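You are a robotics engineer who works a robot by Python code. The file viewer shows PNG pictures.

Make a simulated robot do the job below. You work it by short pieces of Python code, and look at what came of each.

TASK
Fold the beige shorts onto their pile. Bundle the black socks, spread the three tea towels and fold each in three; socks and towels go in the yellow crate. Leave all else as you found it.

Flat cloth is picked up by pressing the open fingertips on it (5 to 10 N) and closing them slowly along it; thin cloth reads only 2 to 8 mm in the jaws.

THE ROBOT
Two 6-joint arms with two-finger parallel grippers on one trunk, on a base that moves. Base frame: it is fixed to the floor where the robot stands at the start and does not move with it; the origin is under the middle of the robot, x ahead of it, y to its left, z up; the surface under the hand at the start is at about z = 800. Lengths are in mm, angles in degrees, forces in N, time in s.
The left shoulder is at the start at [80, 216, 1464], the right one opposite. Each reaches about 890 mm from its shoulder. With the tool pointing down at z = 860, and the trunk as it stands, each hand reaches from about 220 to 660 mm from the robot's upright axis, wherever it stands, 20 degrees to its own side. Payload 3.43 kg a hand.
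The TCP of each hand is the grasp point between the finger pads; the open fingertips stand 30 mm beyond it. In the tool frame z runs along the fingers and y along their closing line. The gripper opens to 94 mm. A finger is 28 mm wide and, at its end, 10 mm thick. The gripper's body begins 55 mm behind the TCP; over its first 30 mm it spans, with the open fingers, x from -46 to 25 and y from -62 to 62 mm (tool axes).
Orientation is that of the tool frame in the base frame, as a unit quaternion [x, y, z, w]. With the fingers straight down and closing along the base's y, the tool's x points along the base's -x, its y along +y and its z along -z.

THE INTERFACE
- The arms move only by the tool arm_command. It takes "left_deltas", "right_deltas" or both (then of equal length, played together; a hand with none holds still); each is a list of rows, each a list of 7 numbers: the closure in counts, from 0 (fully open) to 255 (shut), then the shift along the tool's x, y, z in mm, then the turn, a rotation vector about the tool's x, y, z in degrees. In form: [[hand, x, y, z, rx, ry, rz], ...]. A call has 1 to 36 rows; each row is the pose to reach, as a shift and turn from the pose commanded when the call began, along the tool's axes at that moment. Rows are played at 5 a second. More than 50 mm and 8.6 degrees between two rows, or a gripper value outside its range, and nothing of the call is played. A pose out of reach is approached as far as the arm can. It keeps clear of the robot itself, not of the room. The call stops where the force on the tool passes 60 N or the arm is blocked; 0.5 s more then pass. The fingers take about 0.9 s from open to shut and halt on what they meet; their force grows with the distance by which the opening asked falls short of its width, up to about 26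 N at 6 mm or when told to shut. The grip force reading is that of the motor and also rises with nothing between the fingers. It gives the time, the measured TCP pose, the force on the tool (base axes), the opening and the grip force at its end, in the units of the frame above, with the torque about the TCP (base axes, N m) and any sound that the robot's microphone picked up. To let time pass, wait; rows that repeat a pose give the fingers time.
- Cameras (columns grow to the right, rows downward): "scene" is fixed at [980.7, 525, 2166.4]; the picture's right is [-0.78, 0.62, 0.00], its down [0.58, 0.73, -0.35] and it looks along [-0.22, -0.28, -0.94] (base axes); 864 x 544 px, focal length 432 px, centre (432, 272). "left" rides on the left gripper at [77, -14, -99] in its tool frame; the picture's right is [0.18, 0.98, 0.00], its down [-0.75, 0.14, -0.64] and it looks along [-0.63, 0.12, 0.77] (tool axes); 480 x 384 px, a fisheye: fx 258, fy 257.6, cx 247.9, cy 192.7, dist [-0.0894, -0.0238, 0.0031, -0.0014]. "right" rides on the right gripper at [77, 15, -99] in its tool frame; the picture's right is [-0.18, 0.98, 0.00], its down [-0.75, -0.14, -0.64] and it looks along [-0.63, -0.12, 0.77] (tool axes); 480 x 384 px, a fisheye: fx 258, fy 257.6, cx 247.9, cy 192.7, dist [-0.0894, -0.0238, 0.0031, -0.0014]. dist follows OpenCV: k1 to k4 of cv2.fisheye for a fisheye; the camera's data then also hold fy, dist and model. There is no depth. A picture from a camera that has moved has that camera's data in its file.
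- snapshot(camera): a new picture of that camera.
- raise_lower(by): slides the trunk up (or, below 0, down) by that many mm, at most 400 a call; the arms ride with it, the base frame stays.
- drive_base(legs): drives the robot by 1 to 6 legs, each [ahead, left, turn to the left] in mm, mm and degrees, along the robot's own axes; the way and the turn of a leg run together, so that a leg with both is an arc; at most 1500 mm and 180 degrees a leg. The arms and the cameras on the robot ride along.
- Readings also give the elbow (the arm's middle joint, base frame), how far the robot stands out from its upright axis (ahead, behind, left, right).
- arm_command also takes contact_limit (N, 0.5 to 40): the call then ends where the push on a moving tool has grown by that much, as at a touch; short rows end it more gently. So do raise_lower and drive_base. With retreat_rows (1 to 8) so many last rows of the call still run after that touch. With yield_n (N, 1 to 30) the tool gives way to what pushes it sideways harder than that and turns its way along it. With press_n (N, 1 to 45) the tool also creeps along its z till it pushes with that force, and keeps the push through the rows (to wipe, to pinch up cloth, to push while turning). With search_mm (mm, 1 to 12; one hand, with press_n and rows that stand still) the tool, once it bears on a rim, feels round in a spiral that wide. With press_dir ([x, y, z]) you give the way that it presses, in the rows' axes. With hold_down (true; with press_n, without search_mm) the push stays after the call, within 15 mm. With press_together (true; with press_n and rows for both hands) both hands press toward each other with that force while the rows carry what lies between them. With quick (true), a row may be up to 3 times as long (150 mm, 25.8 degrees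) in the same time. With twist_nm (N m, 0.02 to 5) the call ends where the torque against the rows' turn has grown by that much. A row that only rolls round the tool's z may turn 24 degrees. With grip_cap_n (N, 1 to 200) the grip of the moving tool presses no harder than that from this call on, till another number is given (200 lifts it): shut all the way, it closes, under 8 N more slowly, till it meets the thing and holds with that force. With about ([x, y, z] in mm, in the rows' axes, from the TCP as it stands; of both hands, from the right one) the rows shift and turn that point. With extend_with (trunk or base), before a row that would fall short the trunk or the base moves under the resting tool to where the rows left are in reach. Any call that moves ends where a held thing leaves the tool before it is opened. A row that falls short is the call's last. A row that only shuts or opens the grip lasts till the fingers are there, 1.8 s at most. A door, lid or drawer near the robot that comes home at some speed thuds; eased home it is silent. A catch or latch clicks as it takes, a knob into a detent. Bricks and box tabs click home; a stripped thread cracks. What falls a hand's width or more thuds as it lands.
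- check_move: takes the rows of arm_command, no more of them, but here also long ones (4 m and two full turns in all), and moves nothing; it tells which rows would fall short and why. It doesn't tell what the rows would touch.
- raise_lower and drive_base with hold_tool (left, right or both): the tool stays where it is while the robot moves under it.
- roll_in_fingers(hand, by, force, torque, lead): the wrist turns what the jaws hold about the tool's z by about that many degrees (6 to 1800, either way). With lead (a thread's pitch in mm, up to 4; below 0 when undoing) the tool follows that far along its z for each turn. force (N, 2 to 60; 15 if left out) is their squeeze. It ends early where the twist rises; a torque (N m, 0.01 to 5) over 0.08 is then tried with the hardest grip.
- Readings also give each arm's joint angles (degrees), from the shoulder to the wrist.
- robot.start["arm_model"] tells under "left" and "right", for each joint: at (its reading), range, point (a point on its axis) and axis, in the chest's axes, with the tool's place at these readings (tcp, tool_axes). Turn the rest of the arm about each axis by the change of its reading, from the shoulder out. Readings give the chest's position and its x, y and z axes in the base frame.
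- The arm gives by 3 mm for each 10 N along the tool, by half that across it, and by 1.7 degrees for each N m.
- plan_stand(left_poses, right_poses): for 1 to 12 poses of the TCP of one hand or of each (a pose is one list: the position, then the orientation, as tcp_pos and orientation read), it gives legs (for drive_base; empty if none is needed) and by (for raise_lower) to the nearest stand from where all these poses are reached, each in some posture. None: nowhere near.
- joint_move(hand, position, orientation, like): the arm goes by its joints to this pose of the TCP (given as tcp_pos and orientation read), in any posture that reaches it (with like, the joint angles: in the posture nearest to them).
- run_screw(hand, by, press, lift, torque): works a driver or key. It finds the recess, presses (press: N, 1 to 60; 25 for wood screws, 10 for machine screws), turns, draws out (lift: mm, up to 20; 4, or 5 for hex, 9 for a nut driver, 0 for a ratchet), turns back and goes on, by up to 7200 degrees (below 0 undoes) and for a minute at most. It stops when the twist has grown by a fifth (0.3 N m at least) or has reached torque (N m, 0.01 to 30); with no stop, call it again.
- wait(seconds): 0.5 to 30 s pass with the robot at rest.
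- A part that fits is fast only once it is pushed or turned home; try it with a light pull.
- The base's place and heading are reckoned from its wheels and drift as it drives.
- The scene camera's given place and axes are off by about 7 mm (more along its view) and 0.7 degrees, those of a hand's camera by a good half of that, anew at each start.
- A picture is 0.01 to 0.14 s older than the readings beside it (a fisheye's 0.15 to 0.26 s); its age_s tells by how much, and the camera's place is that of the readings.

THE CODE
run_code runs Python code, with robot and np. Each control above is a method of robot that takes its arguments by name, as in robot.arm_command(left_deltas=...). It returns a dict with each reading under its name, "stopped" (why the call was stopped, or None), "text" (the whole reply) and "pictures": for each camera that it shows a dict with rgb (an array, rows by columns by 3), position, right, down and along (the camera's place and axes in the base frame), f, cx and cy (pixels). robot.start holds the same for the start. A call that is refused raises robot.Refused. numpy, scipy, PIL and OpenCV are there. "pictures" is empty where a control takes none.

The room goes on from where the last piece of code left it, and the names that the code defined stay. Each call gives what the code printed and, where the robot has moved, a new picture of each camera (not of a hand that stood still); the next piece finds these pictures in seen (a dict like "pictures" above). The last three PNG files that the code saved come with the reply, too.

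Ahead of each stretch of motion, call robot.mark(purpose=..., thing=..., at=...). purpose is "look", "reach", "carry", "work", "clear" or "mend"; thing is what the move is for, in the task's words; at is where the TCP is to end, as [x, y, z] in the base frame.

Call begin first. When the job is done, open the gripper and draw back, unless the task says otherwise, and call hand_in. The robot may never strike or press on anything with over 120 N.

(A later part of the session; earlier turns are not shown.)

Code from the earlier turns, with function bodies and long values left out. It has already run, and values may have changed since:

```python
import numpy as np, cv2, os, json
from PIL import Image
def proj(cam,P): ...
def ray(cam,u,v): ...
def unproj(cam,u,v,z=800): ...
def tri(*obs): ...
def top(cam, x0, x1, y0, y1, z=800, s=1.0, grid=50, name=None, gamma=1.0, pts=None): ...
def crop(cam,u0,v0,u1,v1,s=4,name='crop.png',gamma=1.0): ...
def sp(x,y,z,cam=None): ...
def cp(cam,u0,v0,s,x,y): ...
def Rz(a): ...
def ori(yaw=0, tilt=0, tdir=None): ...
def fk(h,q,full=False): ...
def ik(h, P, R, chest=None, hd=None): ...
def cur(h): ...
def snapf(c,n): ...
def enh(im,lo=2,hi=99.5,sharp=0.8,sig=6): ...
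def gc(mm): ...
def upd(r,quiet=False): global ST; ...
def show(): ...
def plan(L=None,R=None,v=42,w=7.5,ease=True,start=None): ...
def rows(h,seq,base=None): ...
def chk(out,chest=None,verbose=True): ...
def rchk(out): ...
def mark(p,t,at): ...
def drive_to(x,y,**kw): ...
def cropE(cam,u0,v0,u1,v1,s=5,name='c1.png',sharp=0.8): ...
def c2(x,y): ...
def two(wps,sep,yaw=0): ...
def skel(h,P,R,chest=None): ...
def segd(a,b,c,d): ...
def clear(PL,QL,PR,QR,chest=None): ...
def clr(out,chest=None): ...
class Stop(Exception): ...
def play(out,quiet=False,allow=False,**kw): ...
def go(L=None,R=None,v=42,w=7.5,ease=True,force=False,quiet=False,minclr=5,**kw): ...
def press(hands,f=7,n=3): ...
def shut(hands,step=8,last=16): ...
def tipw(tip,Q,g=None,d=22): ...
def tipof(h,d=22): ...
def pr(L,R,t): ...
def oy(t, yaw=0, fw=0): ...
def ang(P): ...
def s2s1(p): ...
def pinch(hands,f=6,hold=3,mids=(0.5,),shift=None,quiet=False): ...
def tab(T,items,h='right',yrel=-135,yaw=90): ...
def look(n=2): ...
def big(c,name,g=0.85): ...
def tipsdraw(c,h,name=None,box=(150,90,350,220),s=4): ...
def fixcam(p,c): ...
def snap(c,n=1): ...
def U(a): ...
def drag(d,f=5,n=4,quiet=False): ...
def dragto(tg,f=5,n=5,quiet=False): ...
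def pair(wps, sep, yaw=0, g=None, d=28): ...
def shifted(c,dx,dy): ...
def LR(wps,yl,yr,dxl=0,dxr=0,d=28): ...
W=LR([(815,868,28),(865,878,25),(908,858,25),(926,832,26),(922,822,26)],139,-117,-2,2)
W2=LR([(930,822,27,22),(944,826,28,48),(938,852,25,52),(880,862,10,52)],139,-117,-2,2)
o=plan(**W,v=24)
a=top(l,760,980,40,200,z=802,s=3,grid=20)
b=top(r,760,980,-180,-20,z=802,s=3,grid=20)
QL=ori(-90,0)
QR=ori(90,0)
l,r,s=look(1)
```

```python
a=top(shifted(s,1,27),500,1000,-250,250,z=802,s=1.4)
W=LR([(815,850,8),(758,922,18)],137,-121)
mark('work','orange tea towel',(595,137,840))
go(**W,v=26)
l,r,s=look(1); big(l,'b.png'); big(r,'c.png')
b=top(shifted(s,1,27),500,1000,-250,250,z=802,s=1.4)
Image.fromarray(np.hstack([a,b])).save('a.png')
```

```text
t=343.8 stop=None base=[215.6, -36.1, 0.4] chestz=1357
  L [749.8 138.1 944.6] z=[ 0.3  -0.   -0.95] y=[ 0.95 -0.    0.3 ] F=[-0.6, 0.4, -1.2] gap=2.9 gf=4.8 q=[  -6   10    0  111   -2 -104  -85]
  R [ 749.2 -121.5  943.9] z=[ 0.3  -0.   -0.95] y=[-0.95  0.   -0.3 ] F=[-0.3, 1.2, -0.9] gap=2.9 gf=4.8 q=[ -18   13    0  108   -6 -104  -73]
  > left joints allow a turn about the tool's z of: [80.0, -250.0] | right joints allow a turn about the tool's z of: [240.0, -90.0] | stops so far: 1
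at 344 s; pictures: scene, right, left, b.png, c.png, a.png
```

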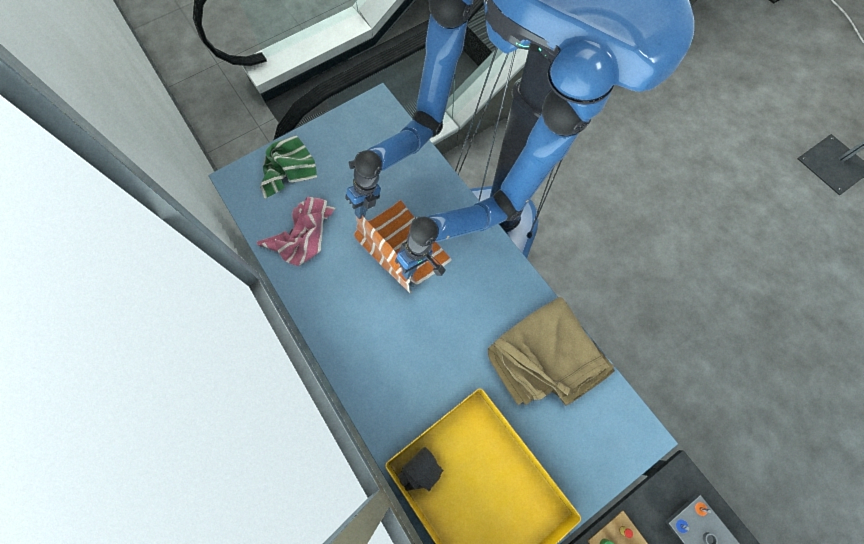

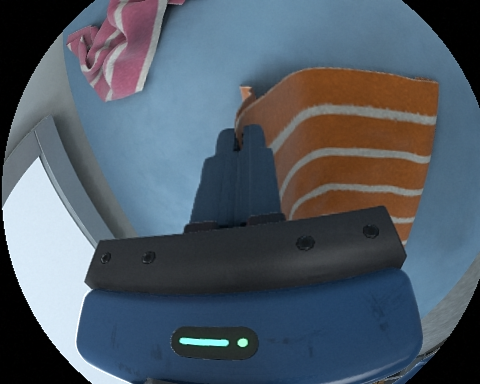

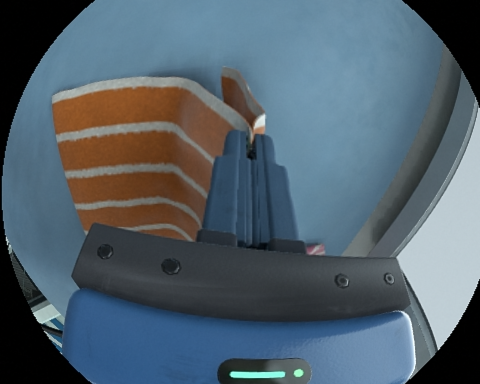

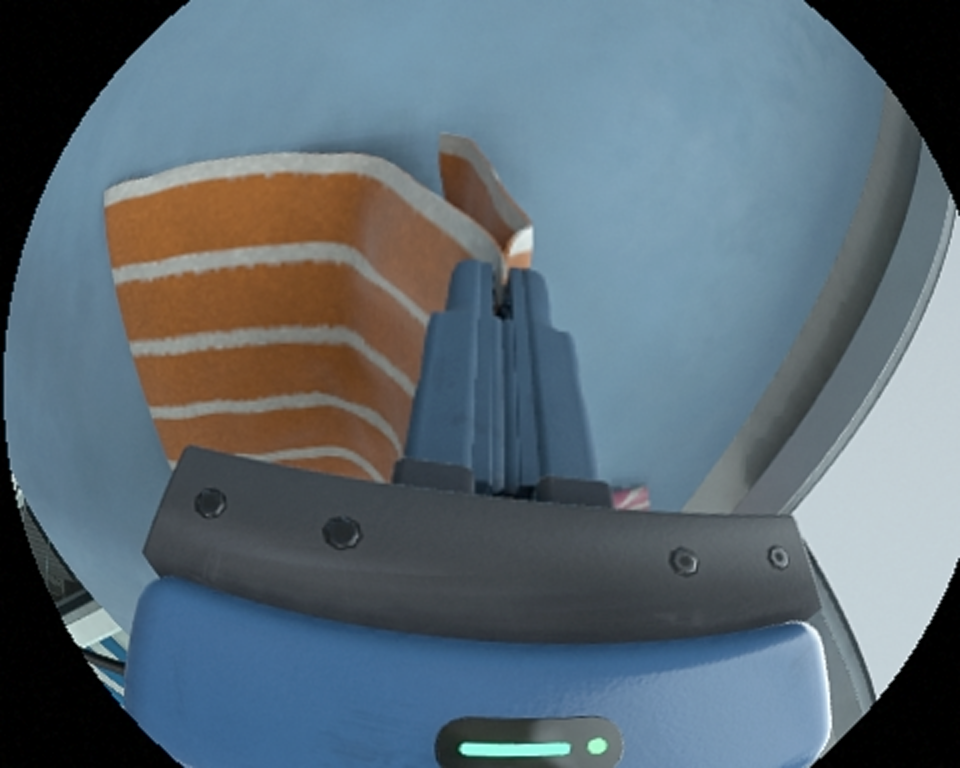

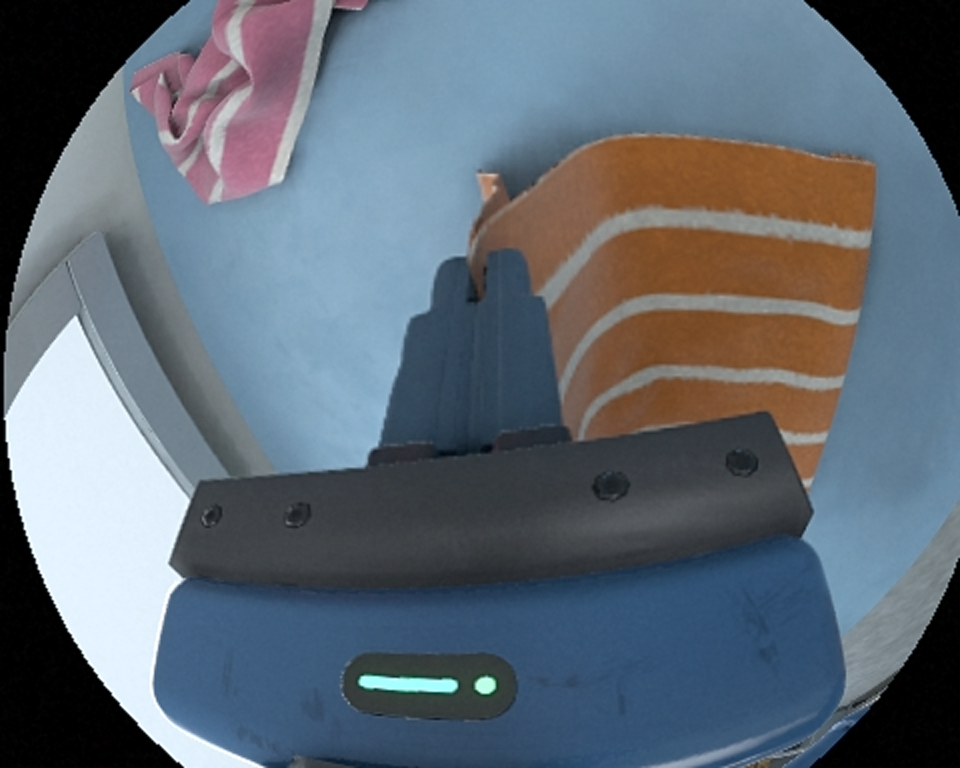

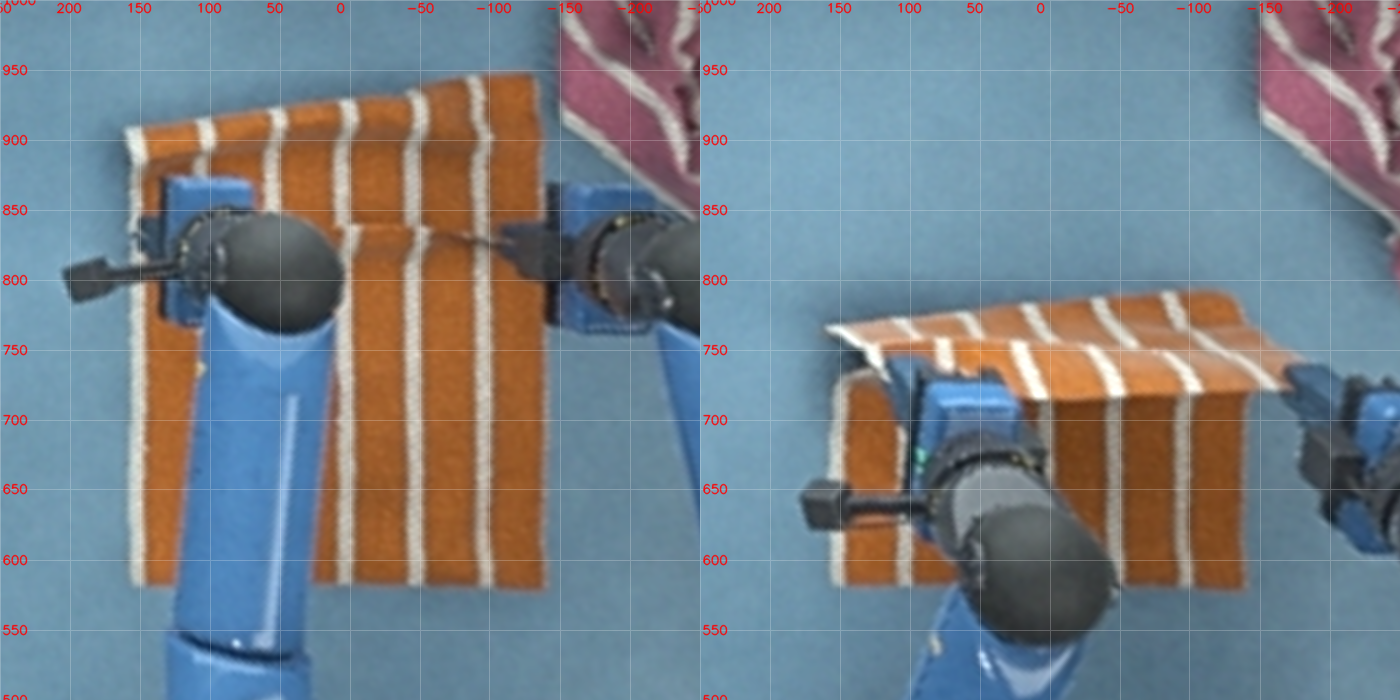

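```python
W=LR([(728,908,22),(690,876,27),(648,843,32),(611,821,36)],137,-121)
go(**W,v=24)
l,r,s=look(1); big(l,'b.png'); big(r,'c.png')
top(shifted(s,1,27),500,900,-250,250,z=805,s=2,name='a.png')
```

```text
t=346.9 stop=None base=[215.6, -36.1, 0.4] chestz=1357
  L [594.3 136.7 843.5] z=[ 0.59 -0.   -0.81] y=[ 0.81 -0.    0.59] F=[1.4, 1.7, -1.3] gap=2.9 gf=4.2 q=[-14 -28   0 123  -9 -60 -74]
  R [ 595.3 -121.3  842.7] z=[ 0.59  0.   -0.81] y=[-0.81  0.   -0.59] F=[1.9, 1.1, 2.6] gap=2.9 gf=4.4 q=[-36 -22   0 119 -22 -68 -50]
  > left joints allow a turn about the tool's z of: [90.0, -240.0] | right joints allow a turn about the tool's z of: [220.0, -120.0] | stops so far: 1
at 347 s; pictures: scene, right, left, b.png, c.png, a.png
```

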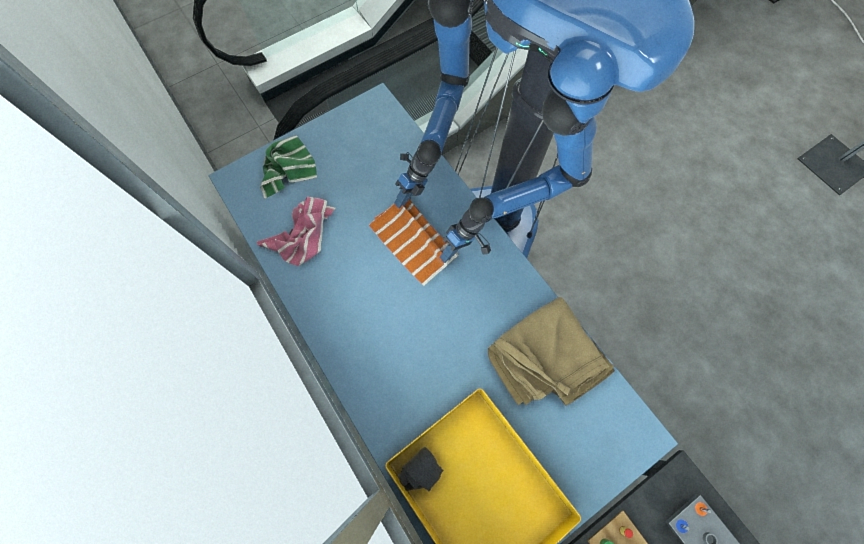

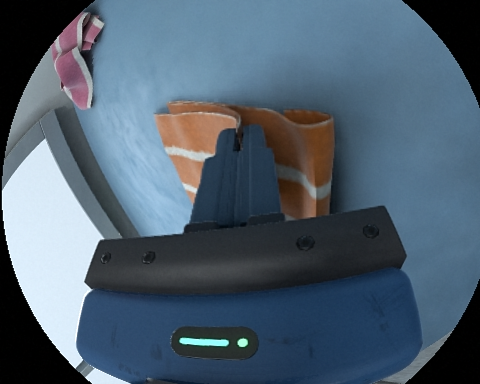

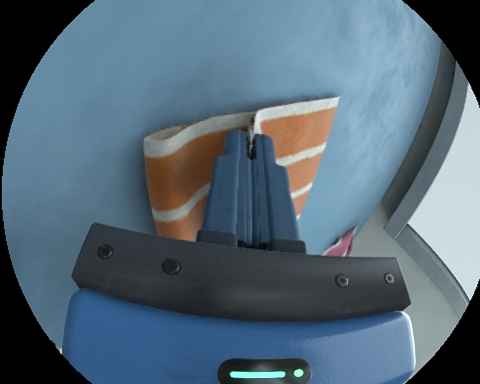

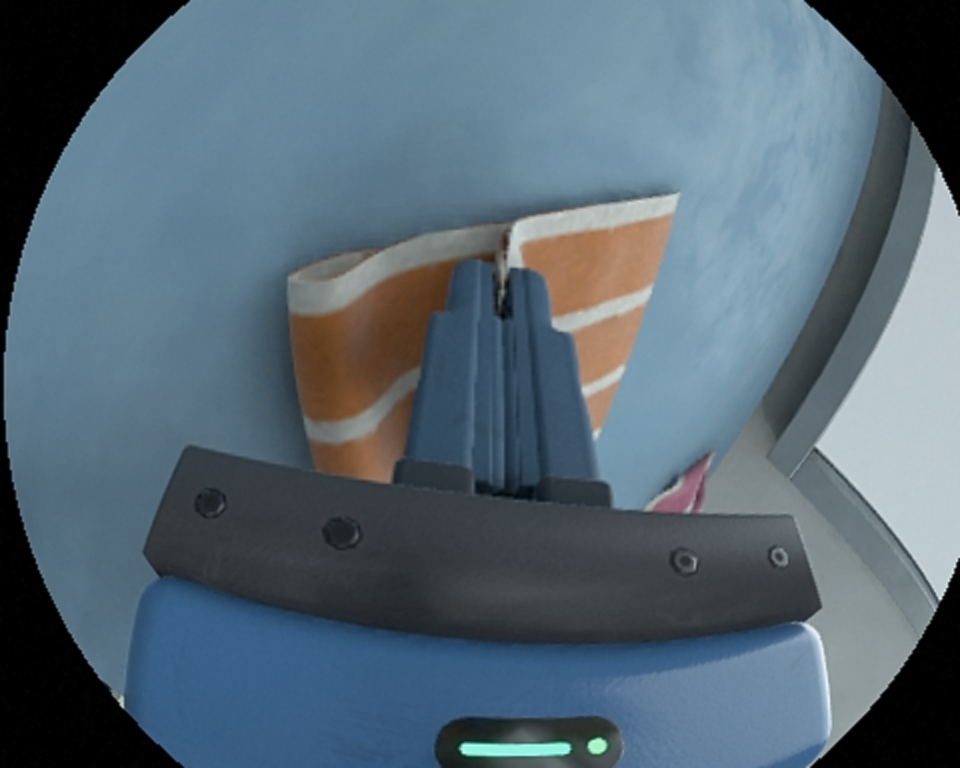

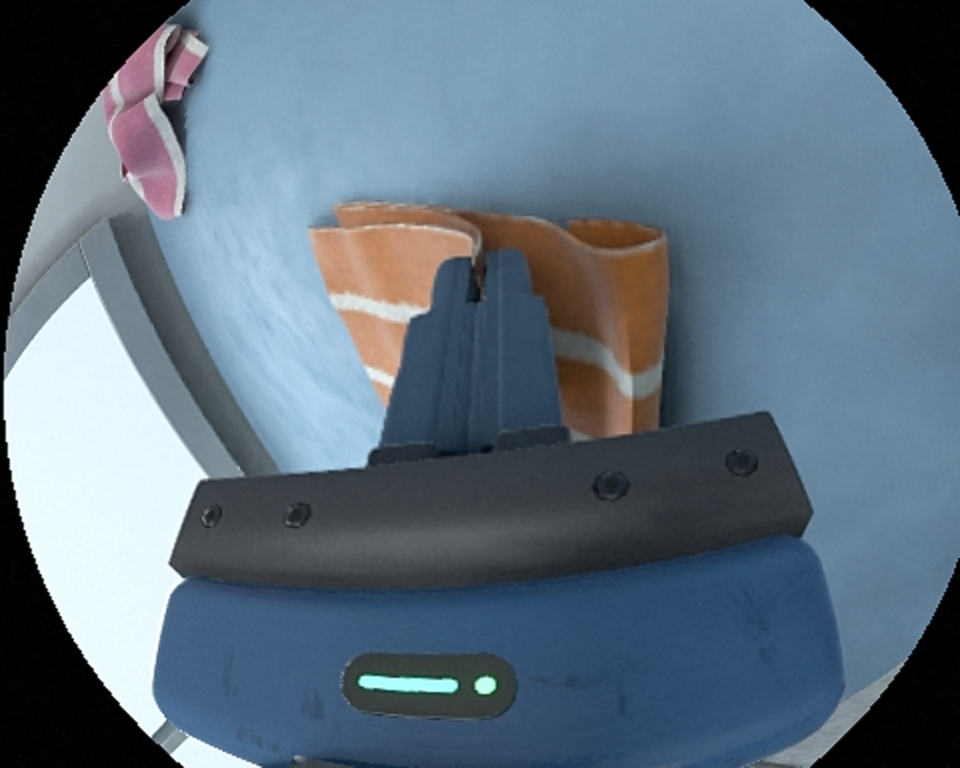

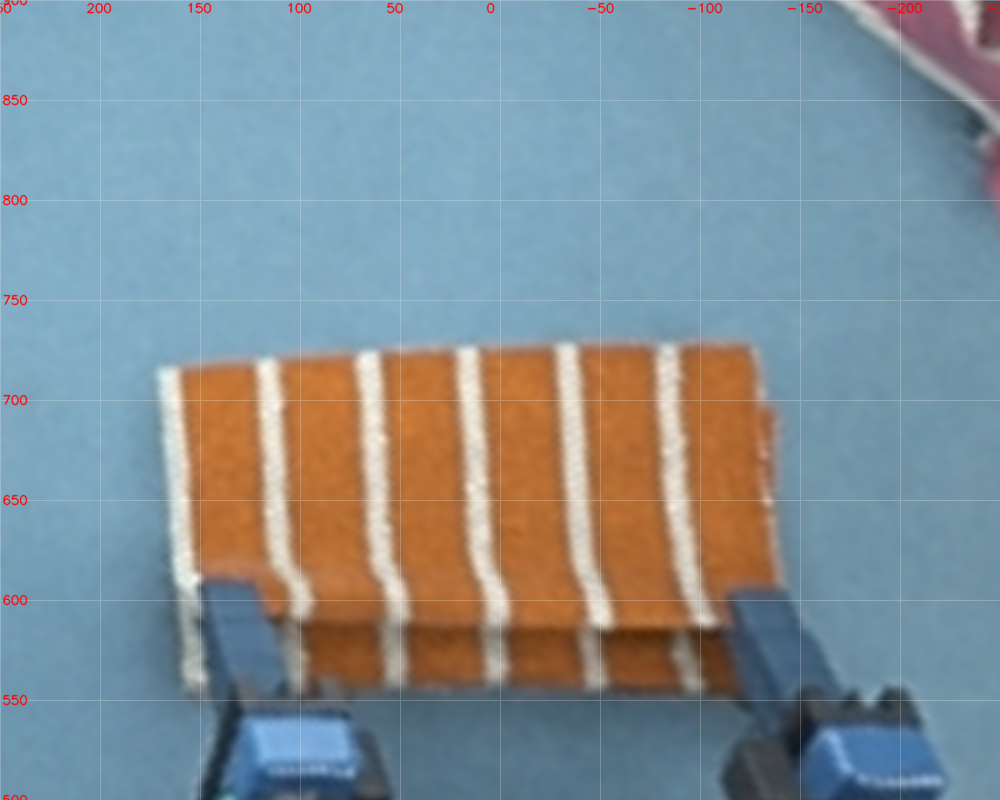

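```python
def LRy(wps,sep,d=28):
    L=[tipw((w[0],w[1]+sep/2,w[2]),ori(-90,w[3],0),w[4] if len(w)>4 else None,d) for w in wps]
    R=[tipw((w[0],w[1]-sep/2,w[2]),ori(90,w[3],0),w[4] if len(w)>4 else None,d) for w in wps]
    return dict(L=L,R=R)
W=LRy([(670,12,900,34),(735,20,1010,38),(760,26,1098,44)],258)
o=plan(**W,v=30); print(len(o['right']),chk(o),clr(o),ik('left',*W['L'][-1][:2]))
mark('mend','orange tea towel',W['L'][-1][0])
go(**W,v=30)
robot.wait(seconds=0.5)
l,r,s=look(1); big(l,'b.png'); big(r,'c.png'); cropE(s,320,180,480,320,6,'a.png')
```

```text
13 True ((158, 'fore', 'fore'), 3) {'q1': -5, 'q2': 12, 'q4': 138, 'roll': -3, 'pitch': -106, 'spin': -88, 'D': 315, 'ok': True}
t=349.9 stop=None base=[215.6, -36.1, 0.4] chestz=1357
  L [ 741.4  154.8 1118.1] z=[ 0.69  0.   -0.72] y=[0.72 0.   0.69] F=[-0.7, 1.5, -2.2] gap=2.9 gf=4.8 q=[  -5   12    0  138   -3 -106  -88]
  R [ 739.7 -101.4 1119. ] z=[ 0.7  -0.   -0.72] y=[-0.72 -0.01 -0.7 ] F=[2.1, -1.0, -1.9] gap=3.0 gf=4.3 q=[ -27   15    0  132  -19 -106  -76]
  > left joints allow a turn about the tool's z of: [80.0, -260.0] | right joints allow a turn about the tool's z of: [240.0, -90.0] | stops so far: 1
at 351 s; pictures: scene, right, left, b.png, c.png, a.png
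```

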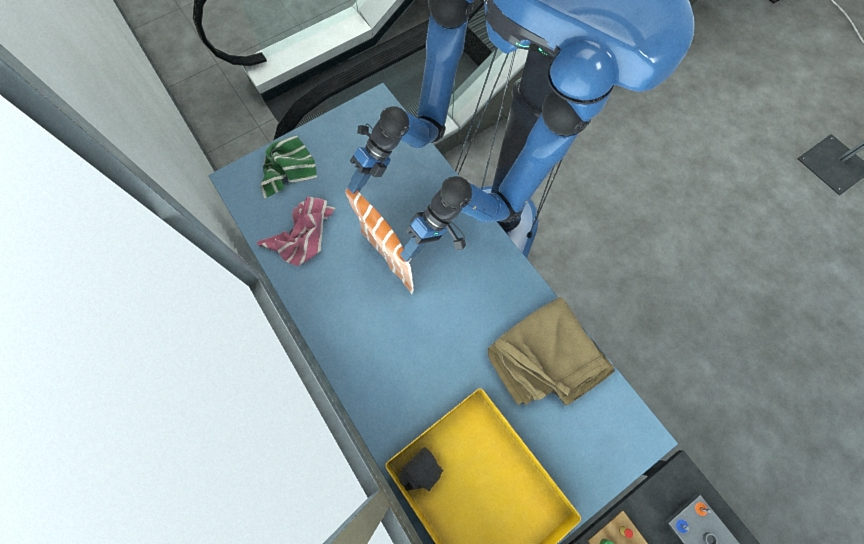

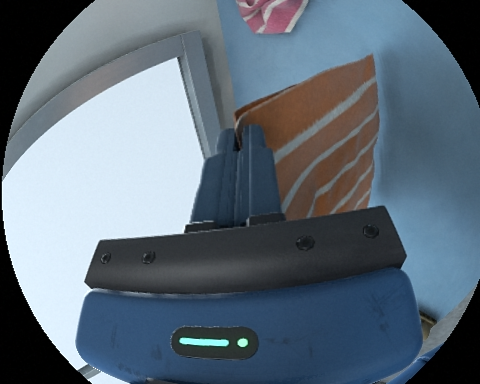

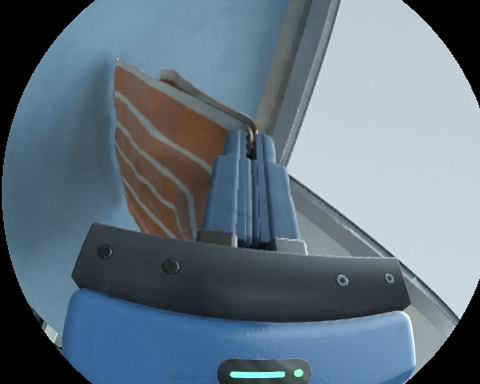

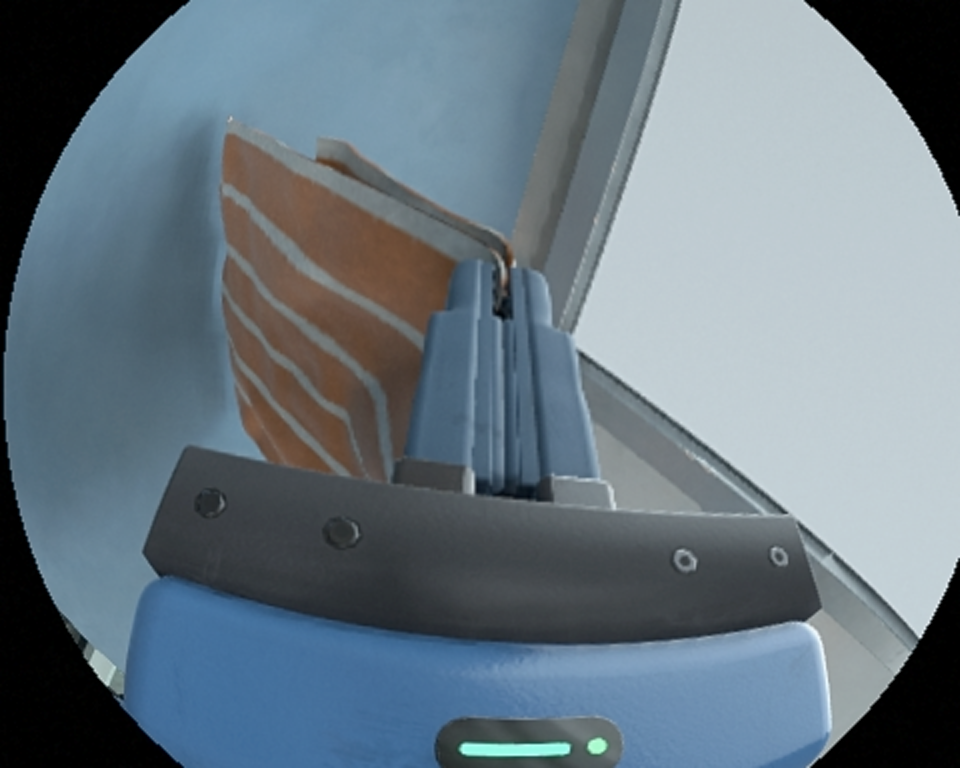

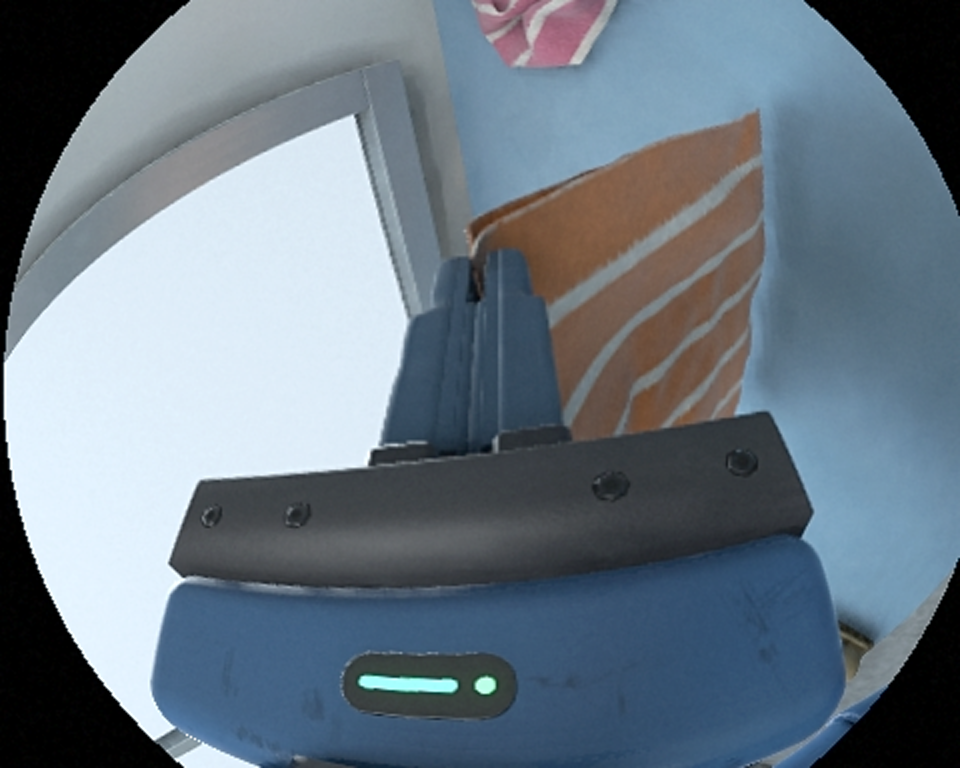

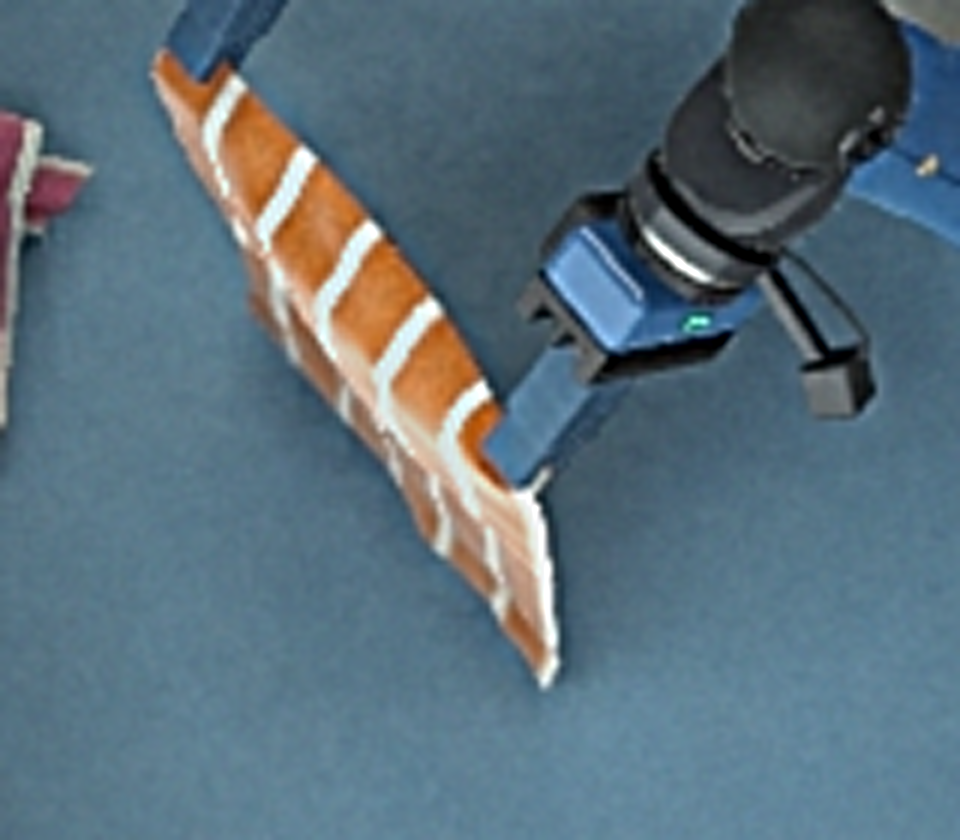

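```python
def onplane(c,u,v,ax,val):
    p0=np.array(c['position']); p1=np.array(unproj(c,u,v,700.)); t=(val-p0[ax])/(p1[ax]-p0[ax]); return (p0+t*(p1-p0)).round(1)
ss=shifted(s,1,27)
print(tri((l,115,60),(ss,320+548/6-.4,180+688/6-.4)))
print(tri((r,379.5,55),(ss,320+252/6-.4,180+305/6-.4)))
print(onplane(l,115,60,1,172),onplane(r,379.5,55,1,-120), onplane(l,159,69,1,172))
```

```text
(array([765.95831921, 166.21993999, 800.68078497]), [np.float64(1.9889730474874094), np.float64(1.98897304748738)])
(array([ 760.72330577, -120.72523032,  810.8865599 ]), [np.float64(1.2048319217510928), np.float64(1.2048319217509968)])
[754.6 172.  844.2] [ 764.4 -120.   801.4] [775.7 172.  949. ]
at 351 s; pictures: none, as the robot has not moved
```

```python
W=LRy([(800,26,1080,43),(870,26,1012,37),(938,26,940,30)],258)
o=plan(**W,v=28); print(len(o['right']),chk(o),clr(o),ik('right',*W['R'][-1][:2]))
mark('work','orange tea towel',W['L'][-1][0])
go(**W,v=28)
l,r,s=look(1); big(l,'b.png'); big(r,'c.png')
a=top(l,720,1000,-50,230,z=802,s=2.2,grid=20); b=top(r,720,1000,-180,100,z=802,s=2.2,grid=20)
Image.fromarray(np.hstack([a,b])).save('a.png')
```

```text
11 True ((156, 'fore', 'fore'), 0) {'q1': -16, 'q2': 33, 'q4': 76, 'roll': 8, 'pitch': -80, 'spin': 75, 'D': 582, 'ok': True}
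t=353.7 stop=None base=[215.6, -36.1, 0.4] chestz=1357
  L [923.4 155.6 963.9] z=[ 0.5   0.   -0.86] y=[ 0.86 -0.    0.5 ] F=[-0.5, 0.1, -1.7] gap=2.9 gf=4.4 q=[ -3  30   0  81  -1 -81 -88]
  R [ 924.2 -102.7  963.3] z=[ 0.5  -0.   -0.87] y=[-0.87  0.01 -0.5 ] F=[-0.5, -0.9, 0.2] gap=2.9 gf=4.8 q=[-16  33   0  76  -8 -80 -74]
  > left joints allow a turn about the tool's z of: [80.0, -260.0] | right joints allow a turn about the tool's z of: [240.0, -90.0] | stops so far: 1
at 354 s; pictures: scene, right, left, b.png, c.png, a.png
```

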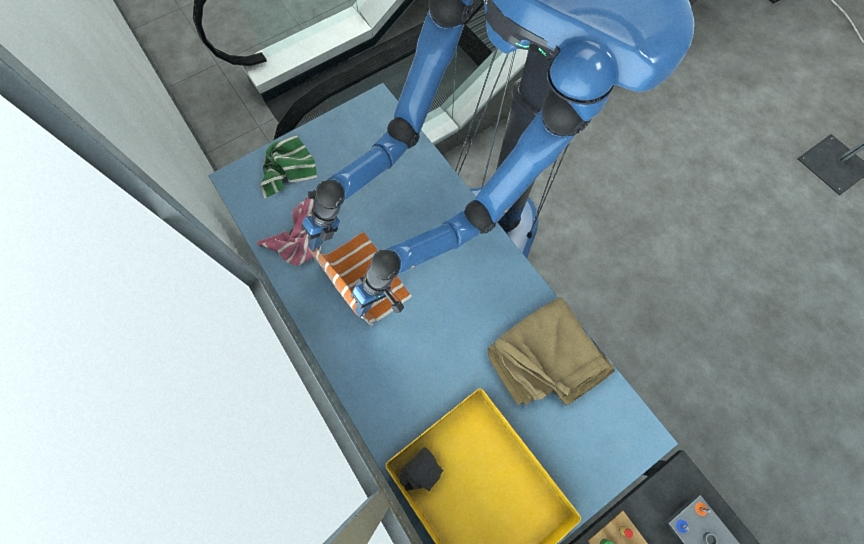

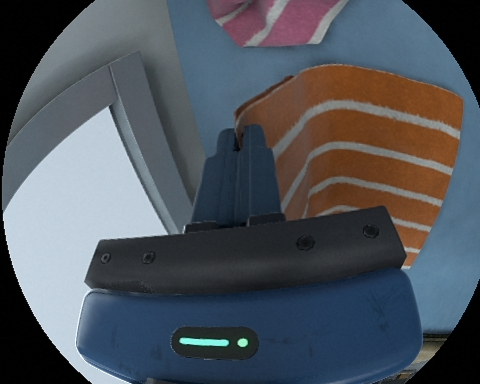

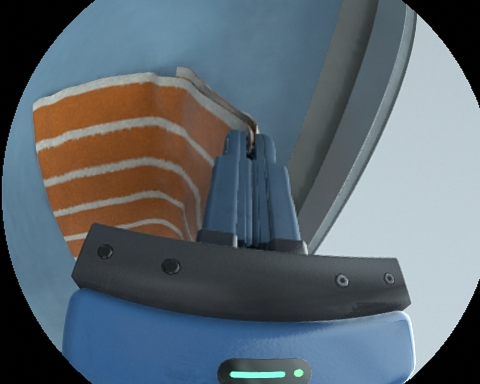

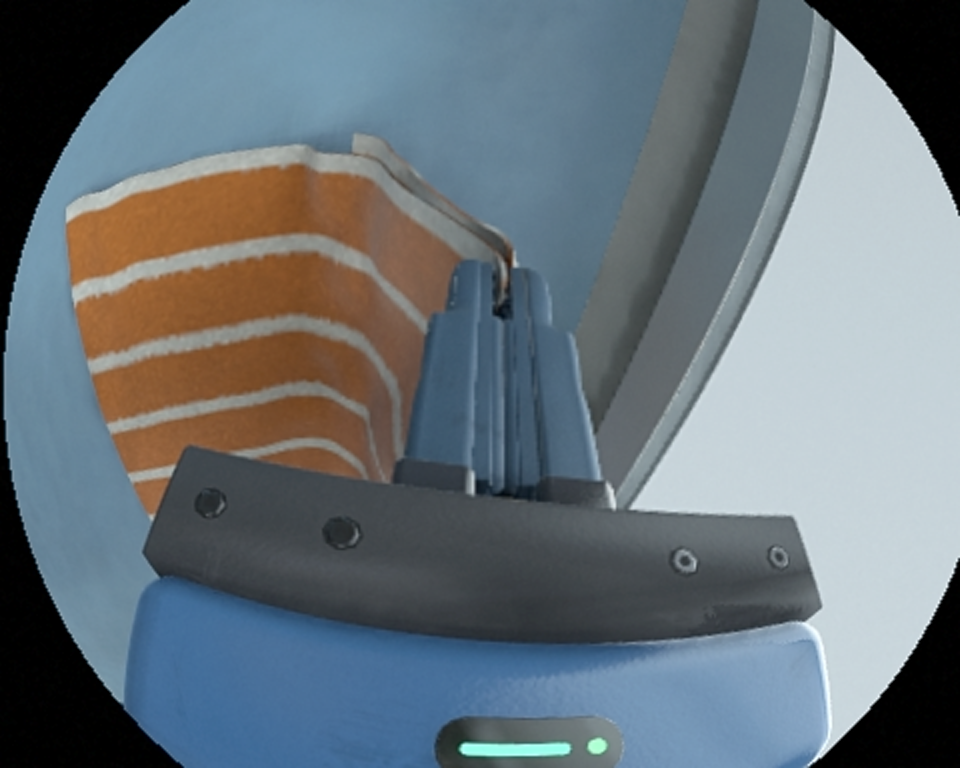

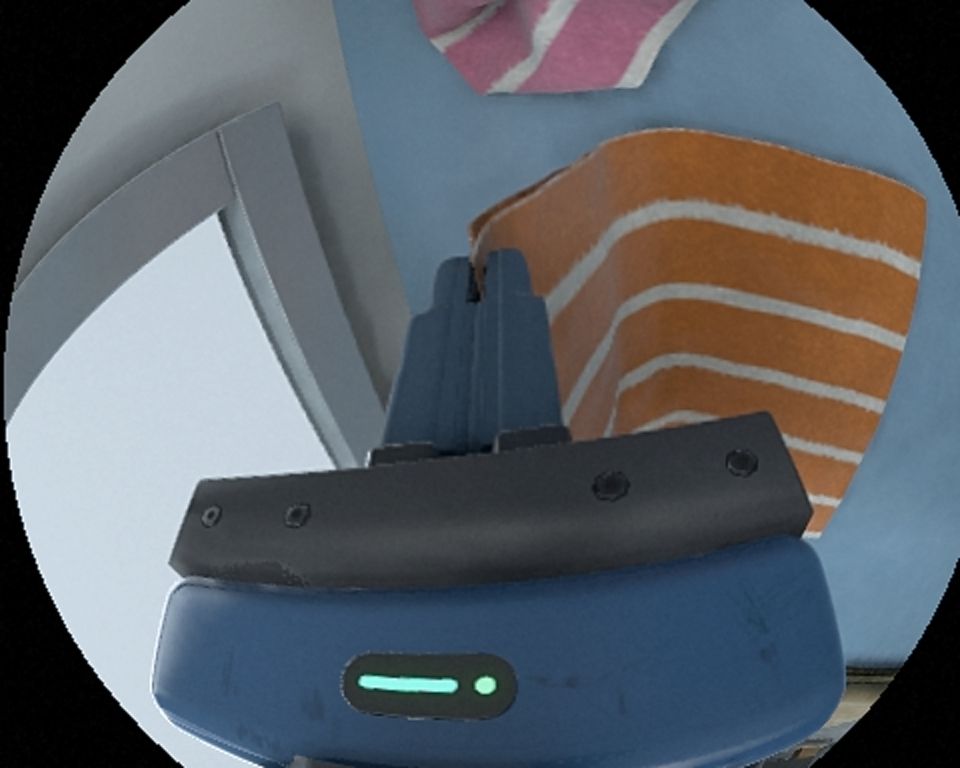

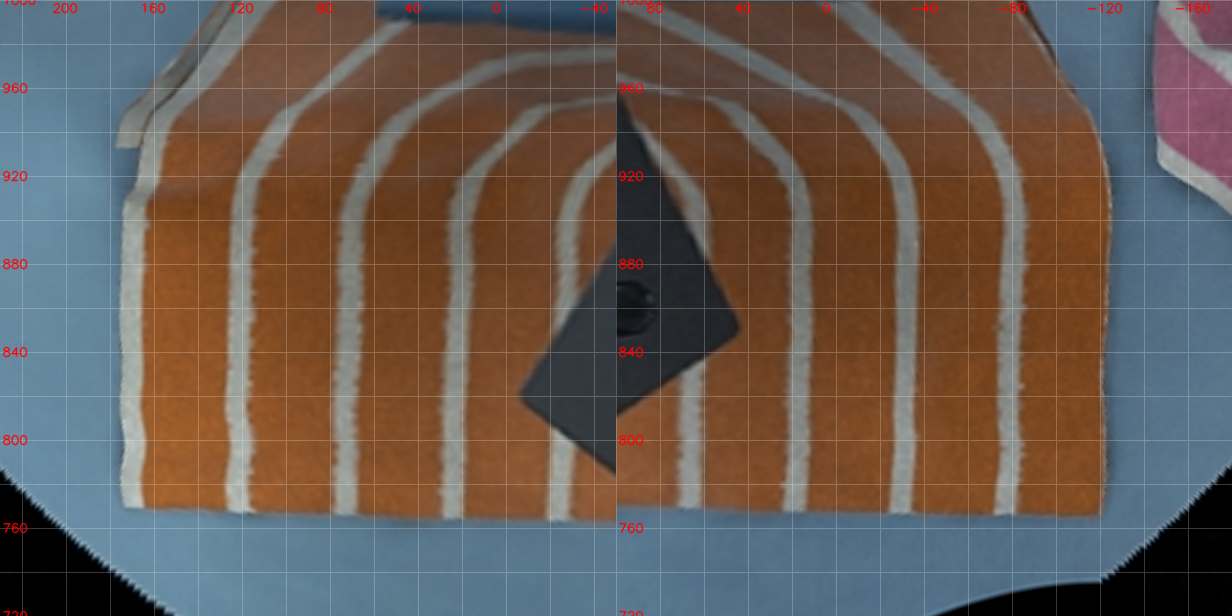

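```python
W=LRy([(912,26,936,29),(878,26,906,30),(834,26,861,32),(795,26,822,35)],258)
mark('work','orange tea towel',W['L'][-1][0])
go(**W,v=22)
l,r,s=look(1); big(l,'b.png'); big(r,'c.png')
top(shifted(s,1,27),650,1000,-200,250,z=805,s=2,name='a.png')
```

```text
t=356.7 stop=None base=[215.6, -36.1, 0.4] chestz=1357
  L [778.5 154.7 845.5] z=[ 0.57  0.   -0.82] y=[0.82 0.   0.57] F=[2.3, 1.7, -0.4] gap=2.9 gf=4.3 q=[ -4   1   0  99  -3 -65 -85]
  R [ 778.8 -103.2  845.4] z=[ 0.57  0.   -0.82] y=[-0.82 -0.   -0.57] F=[2.1, 0.4, 0.5] gap=2.9 gf=4.2 q=[-22   5   0  94 -14 -67 -66]
  > left joints allow a turn about the tool's z of: [80.0, -250.0] | right joints allow a turn about the tool's z of: [230.0, -100.0] | stops so far: 1
at 357 s; pictures: scene, right, left, b.png, c.png, a.png
```

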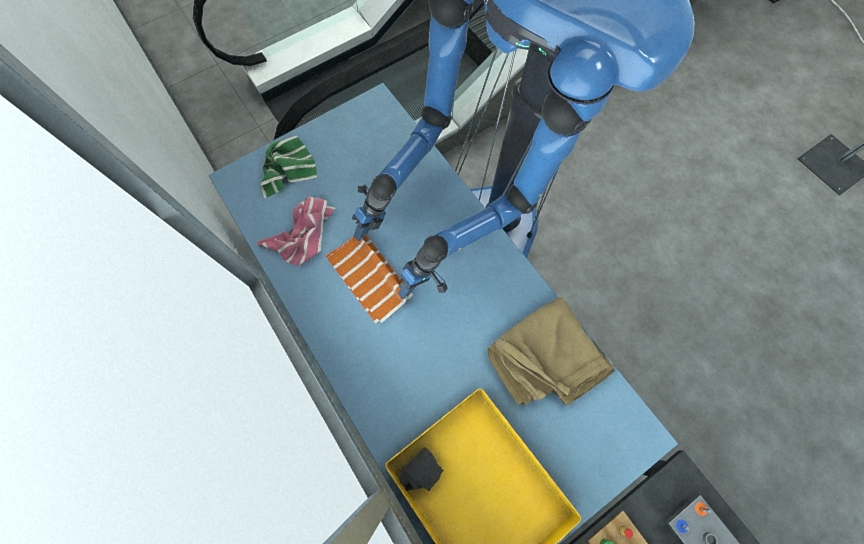

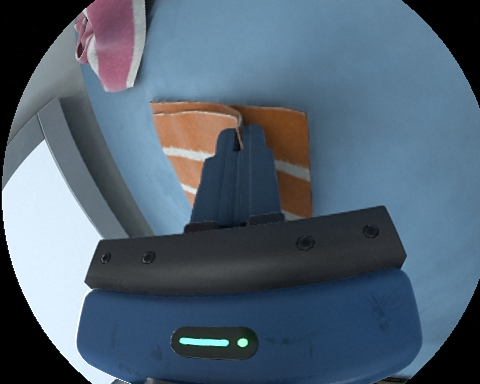

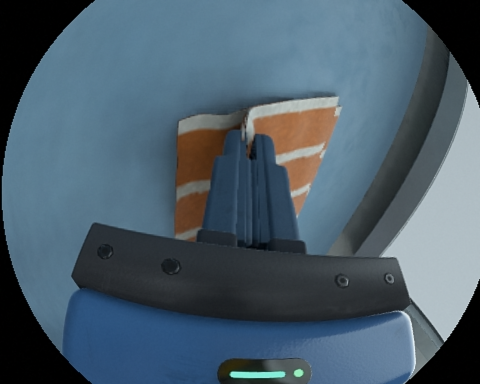

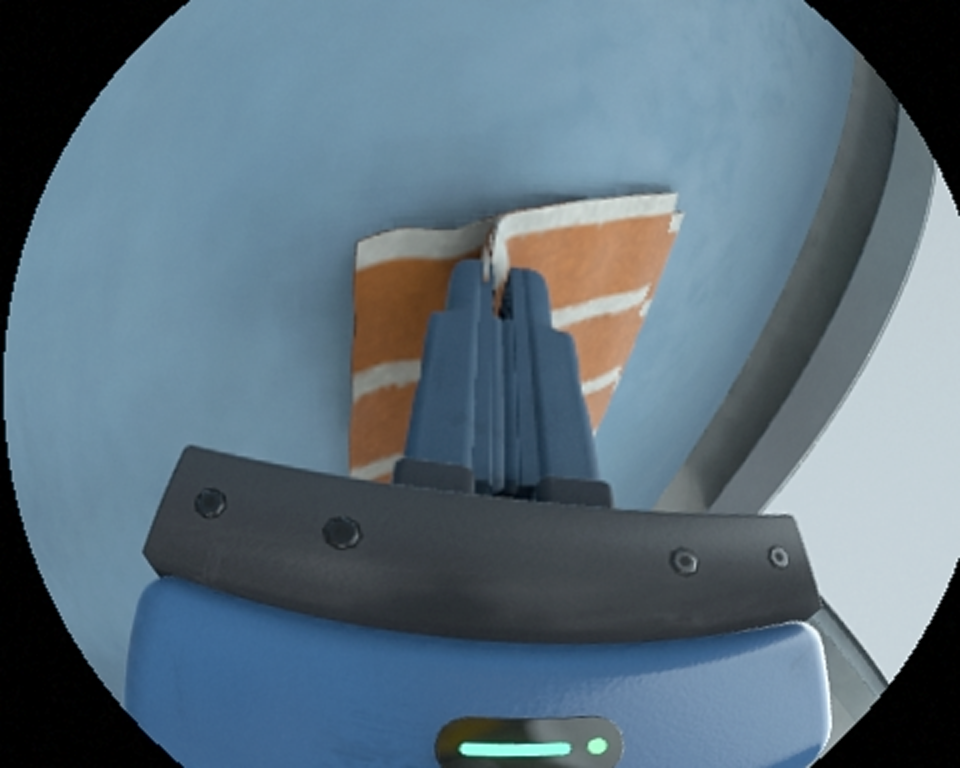

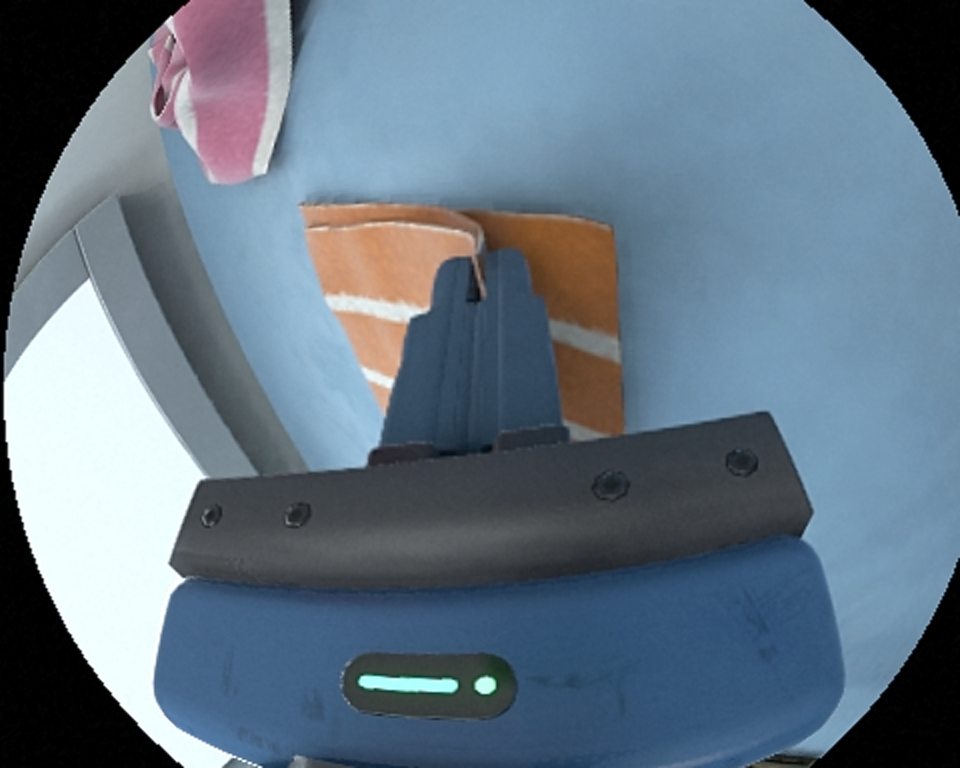

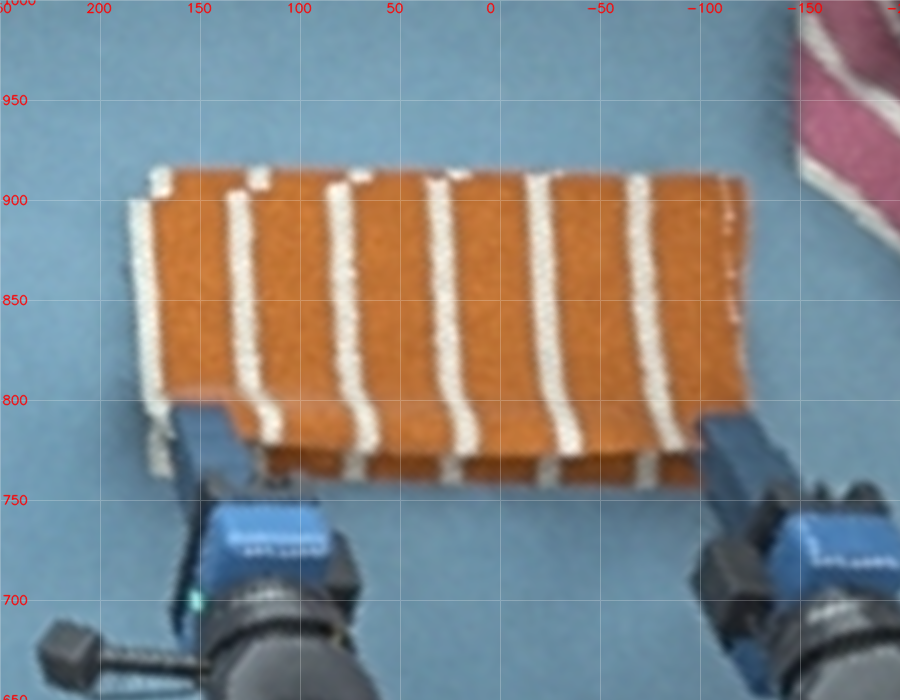

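```python
W=LRy([(790,26,820,35,20),(778,26,826,35,40),(765,26,862,28,50)],258)
W['L']+= [((800,146,905),ori(-45,12,0),52),((836,142,885),ori(0,3),52)]
W['R']+= [((800,-92,905),ori(45,12,0),52),((836,-85,885),ori(0,3),52)]
o=plan(**W,v=[12,14,26,40,40],ease=False); print(len(o['right']),chk(o),clr(o))
mark('reach','orange tea towel',W['L'][-1][0])
go(**W,v=[12,14,26,40,40],ease=False)
l,r,s=look(); big(l,'b.png'); big(r,'c.png')
a=top(l,720,950,40,220,z=806,s=3,grid=20); b=top(r,720,950,-160,20,z=806,s=3,grid=20)
Image.fromarray(np.hstack([a,b])).save('a.png')
```

```text
16 True ((83, 'body', 'body'), 13)
t=360.5 stop=None base=[215.6, -36.1, 0.4] chestz=1357
  L [836.8 141.5 884.9] z=[ 0.05 -0.   -1.  ] y=[0. 1. 0.] F=[-1.0, 1.8, -2.1] gap=52.6 gf=0.0 q=[ -4  30   0  72   0 -99   4]
  R [835.8 -85.5 884.6] z=[ 0.06  0.   -1.  ] y=[-0.  1.  0.] F=[-0.7, 1.2, 0.7] gap=50.0 gf=0.0 q=[-17  33   0  66  -1 -96  18]
  > left joints allow a turn about the tool's z of: [170.0, -160.0] | right joints allow a turn about the tool's z of: [150.0, -190.0] | stops so far: 1
at 360 s; pictures: scene, right, left, b.png, c.png, a.png
```

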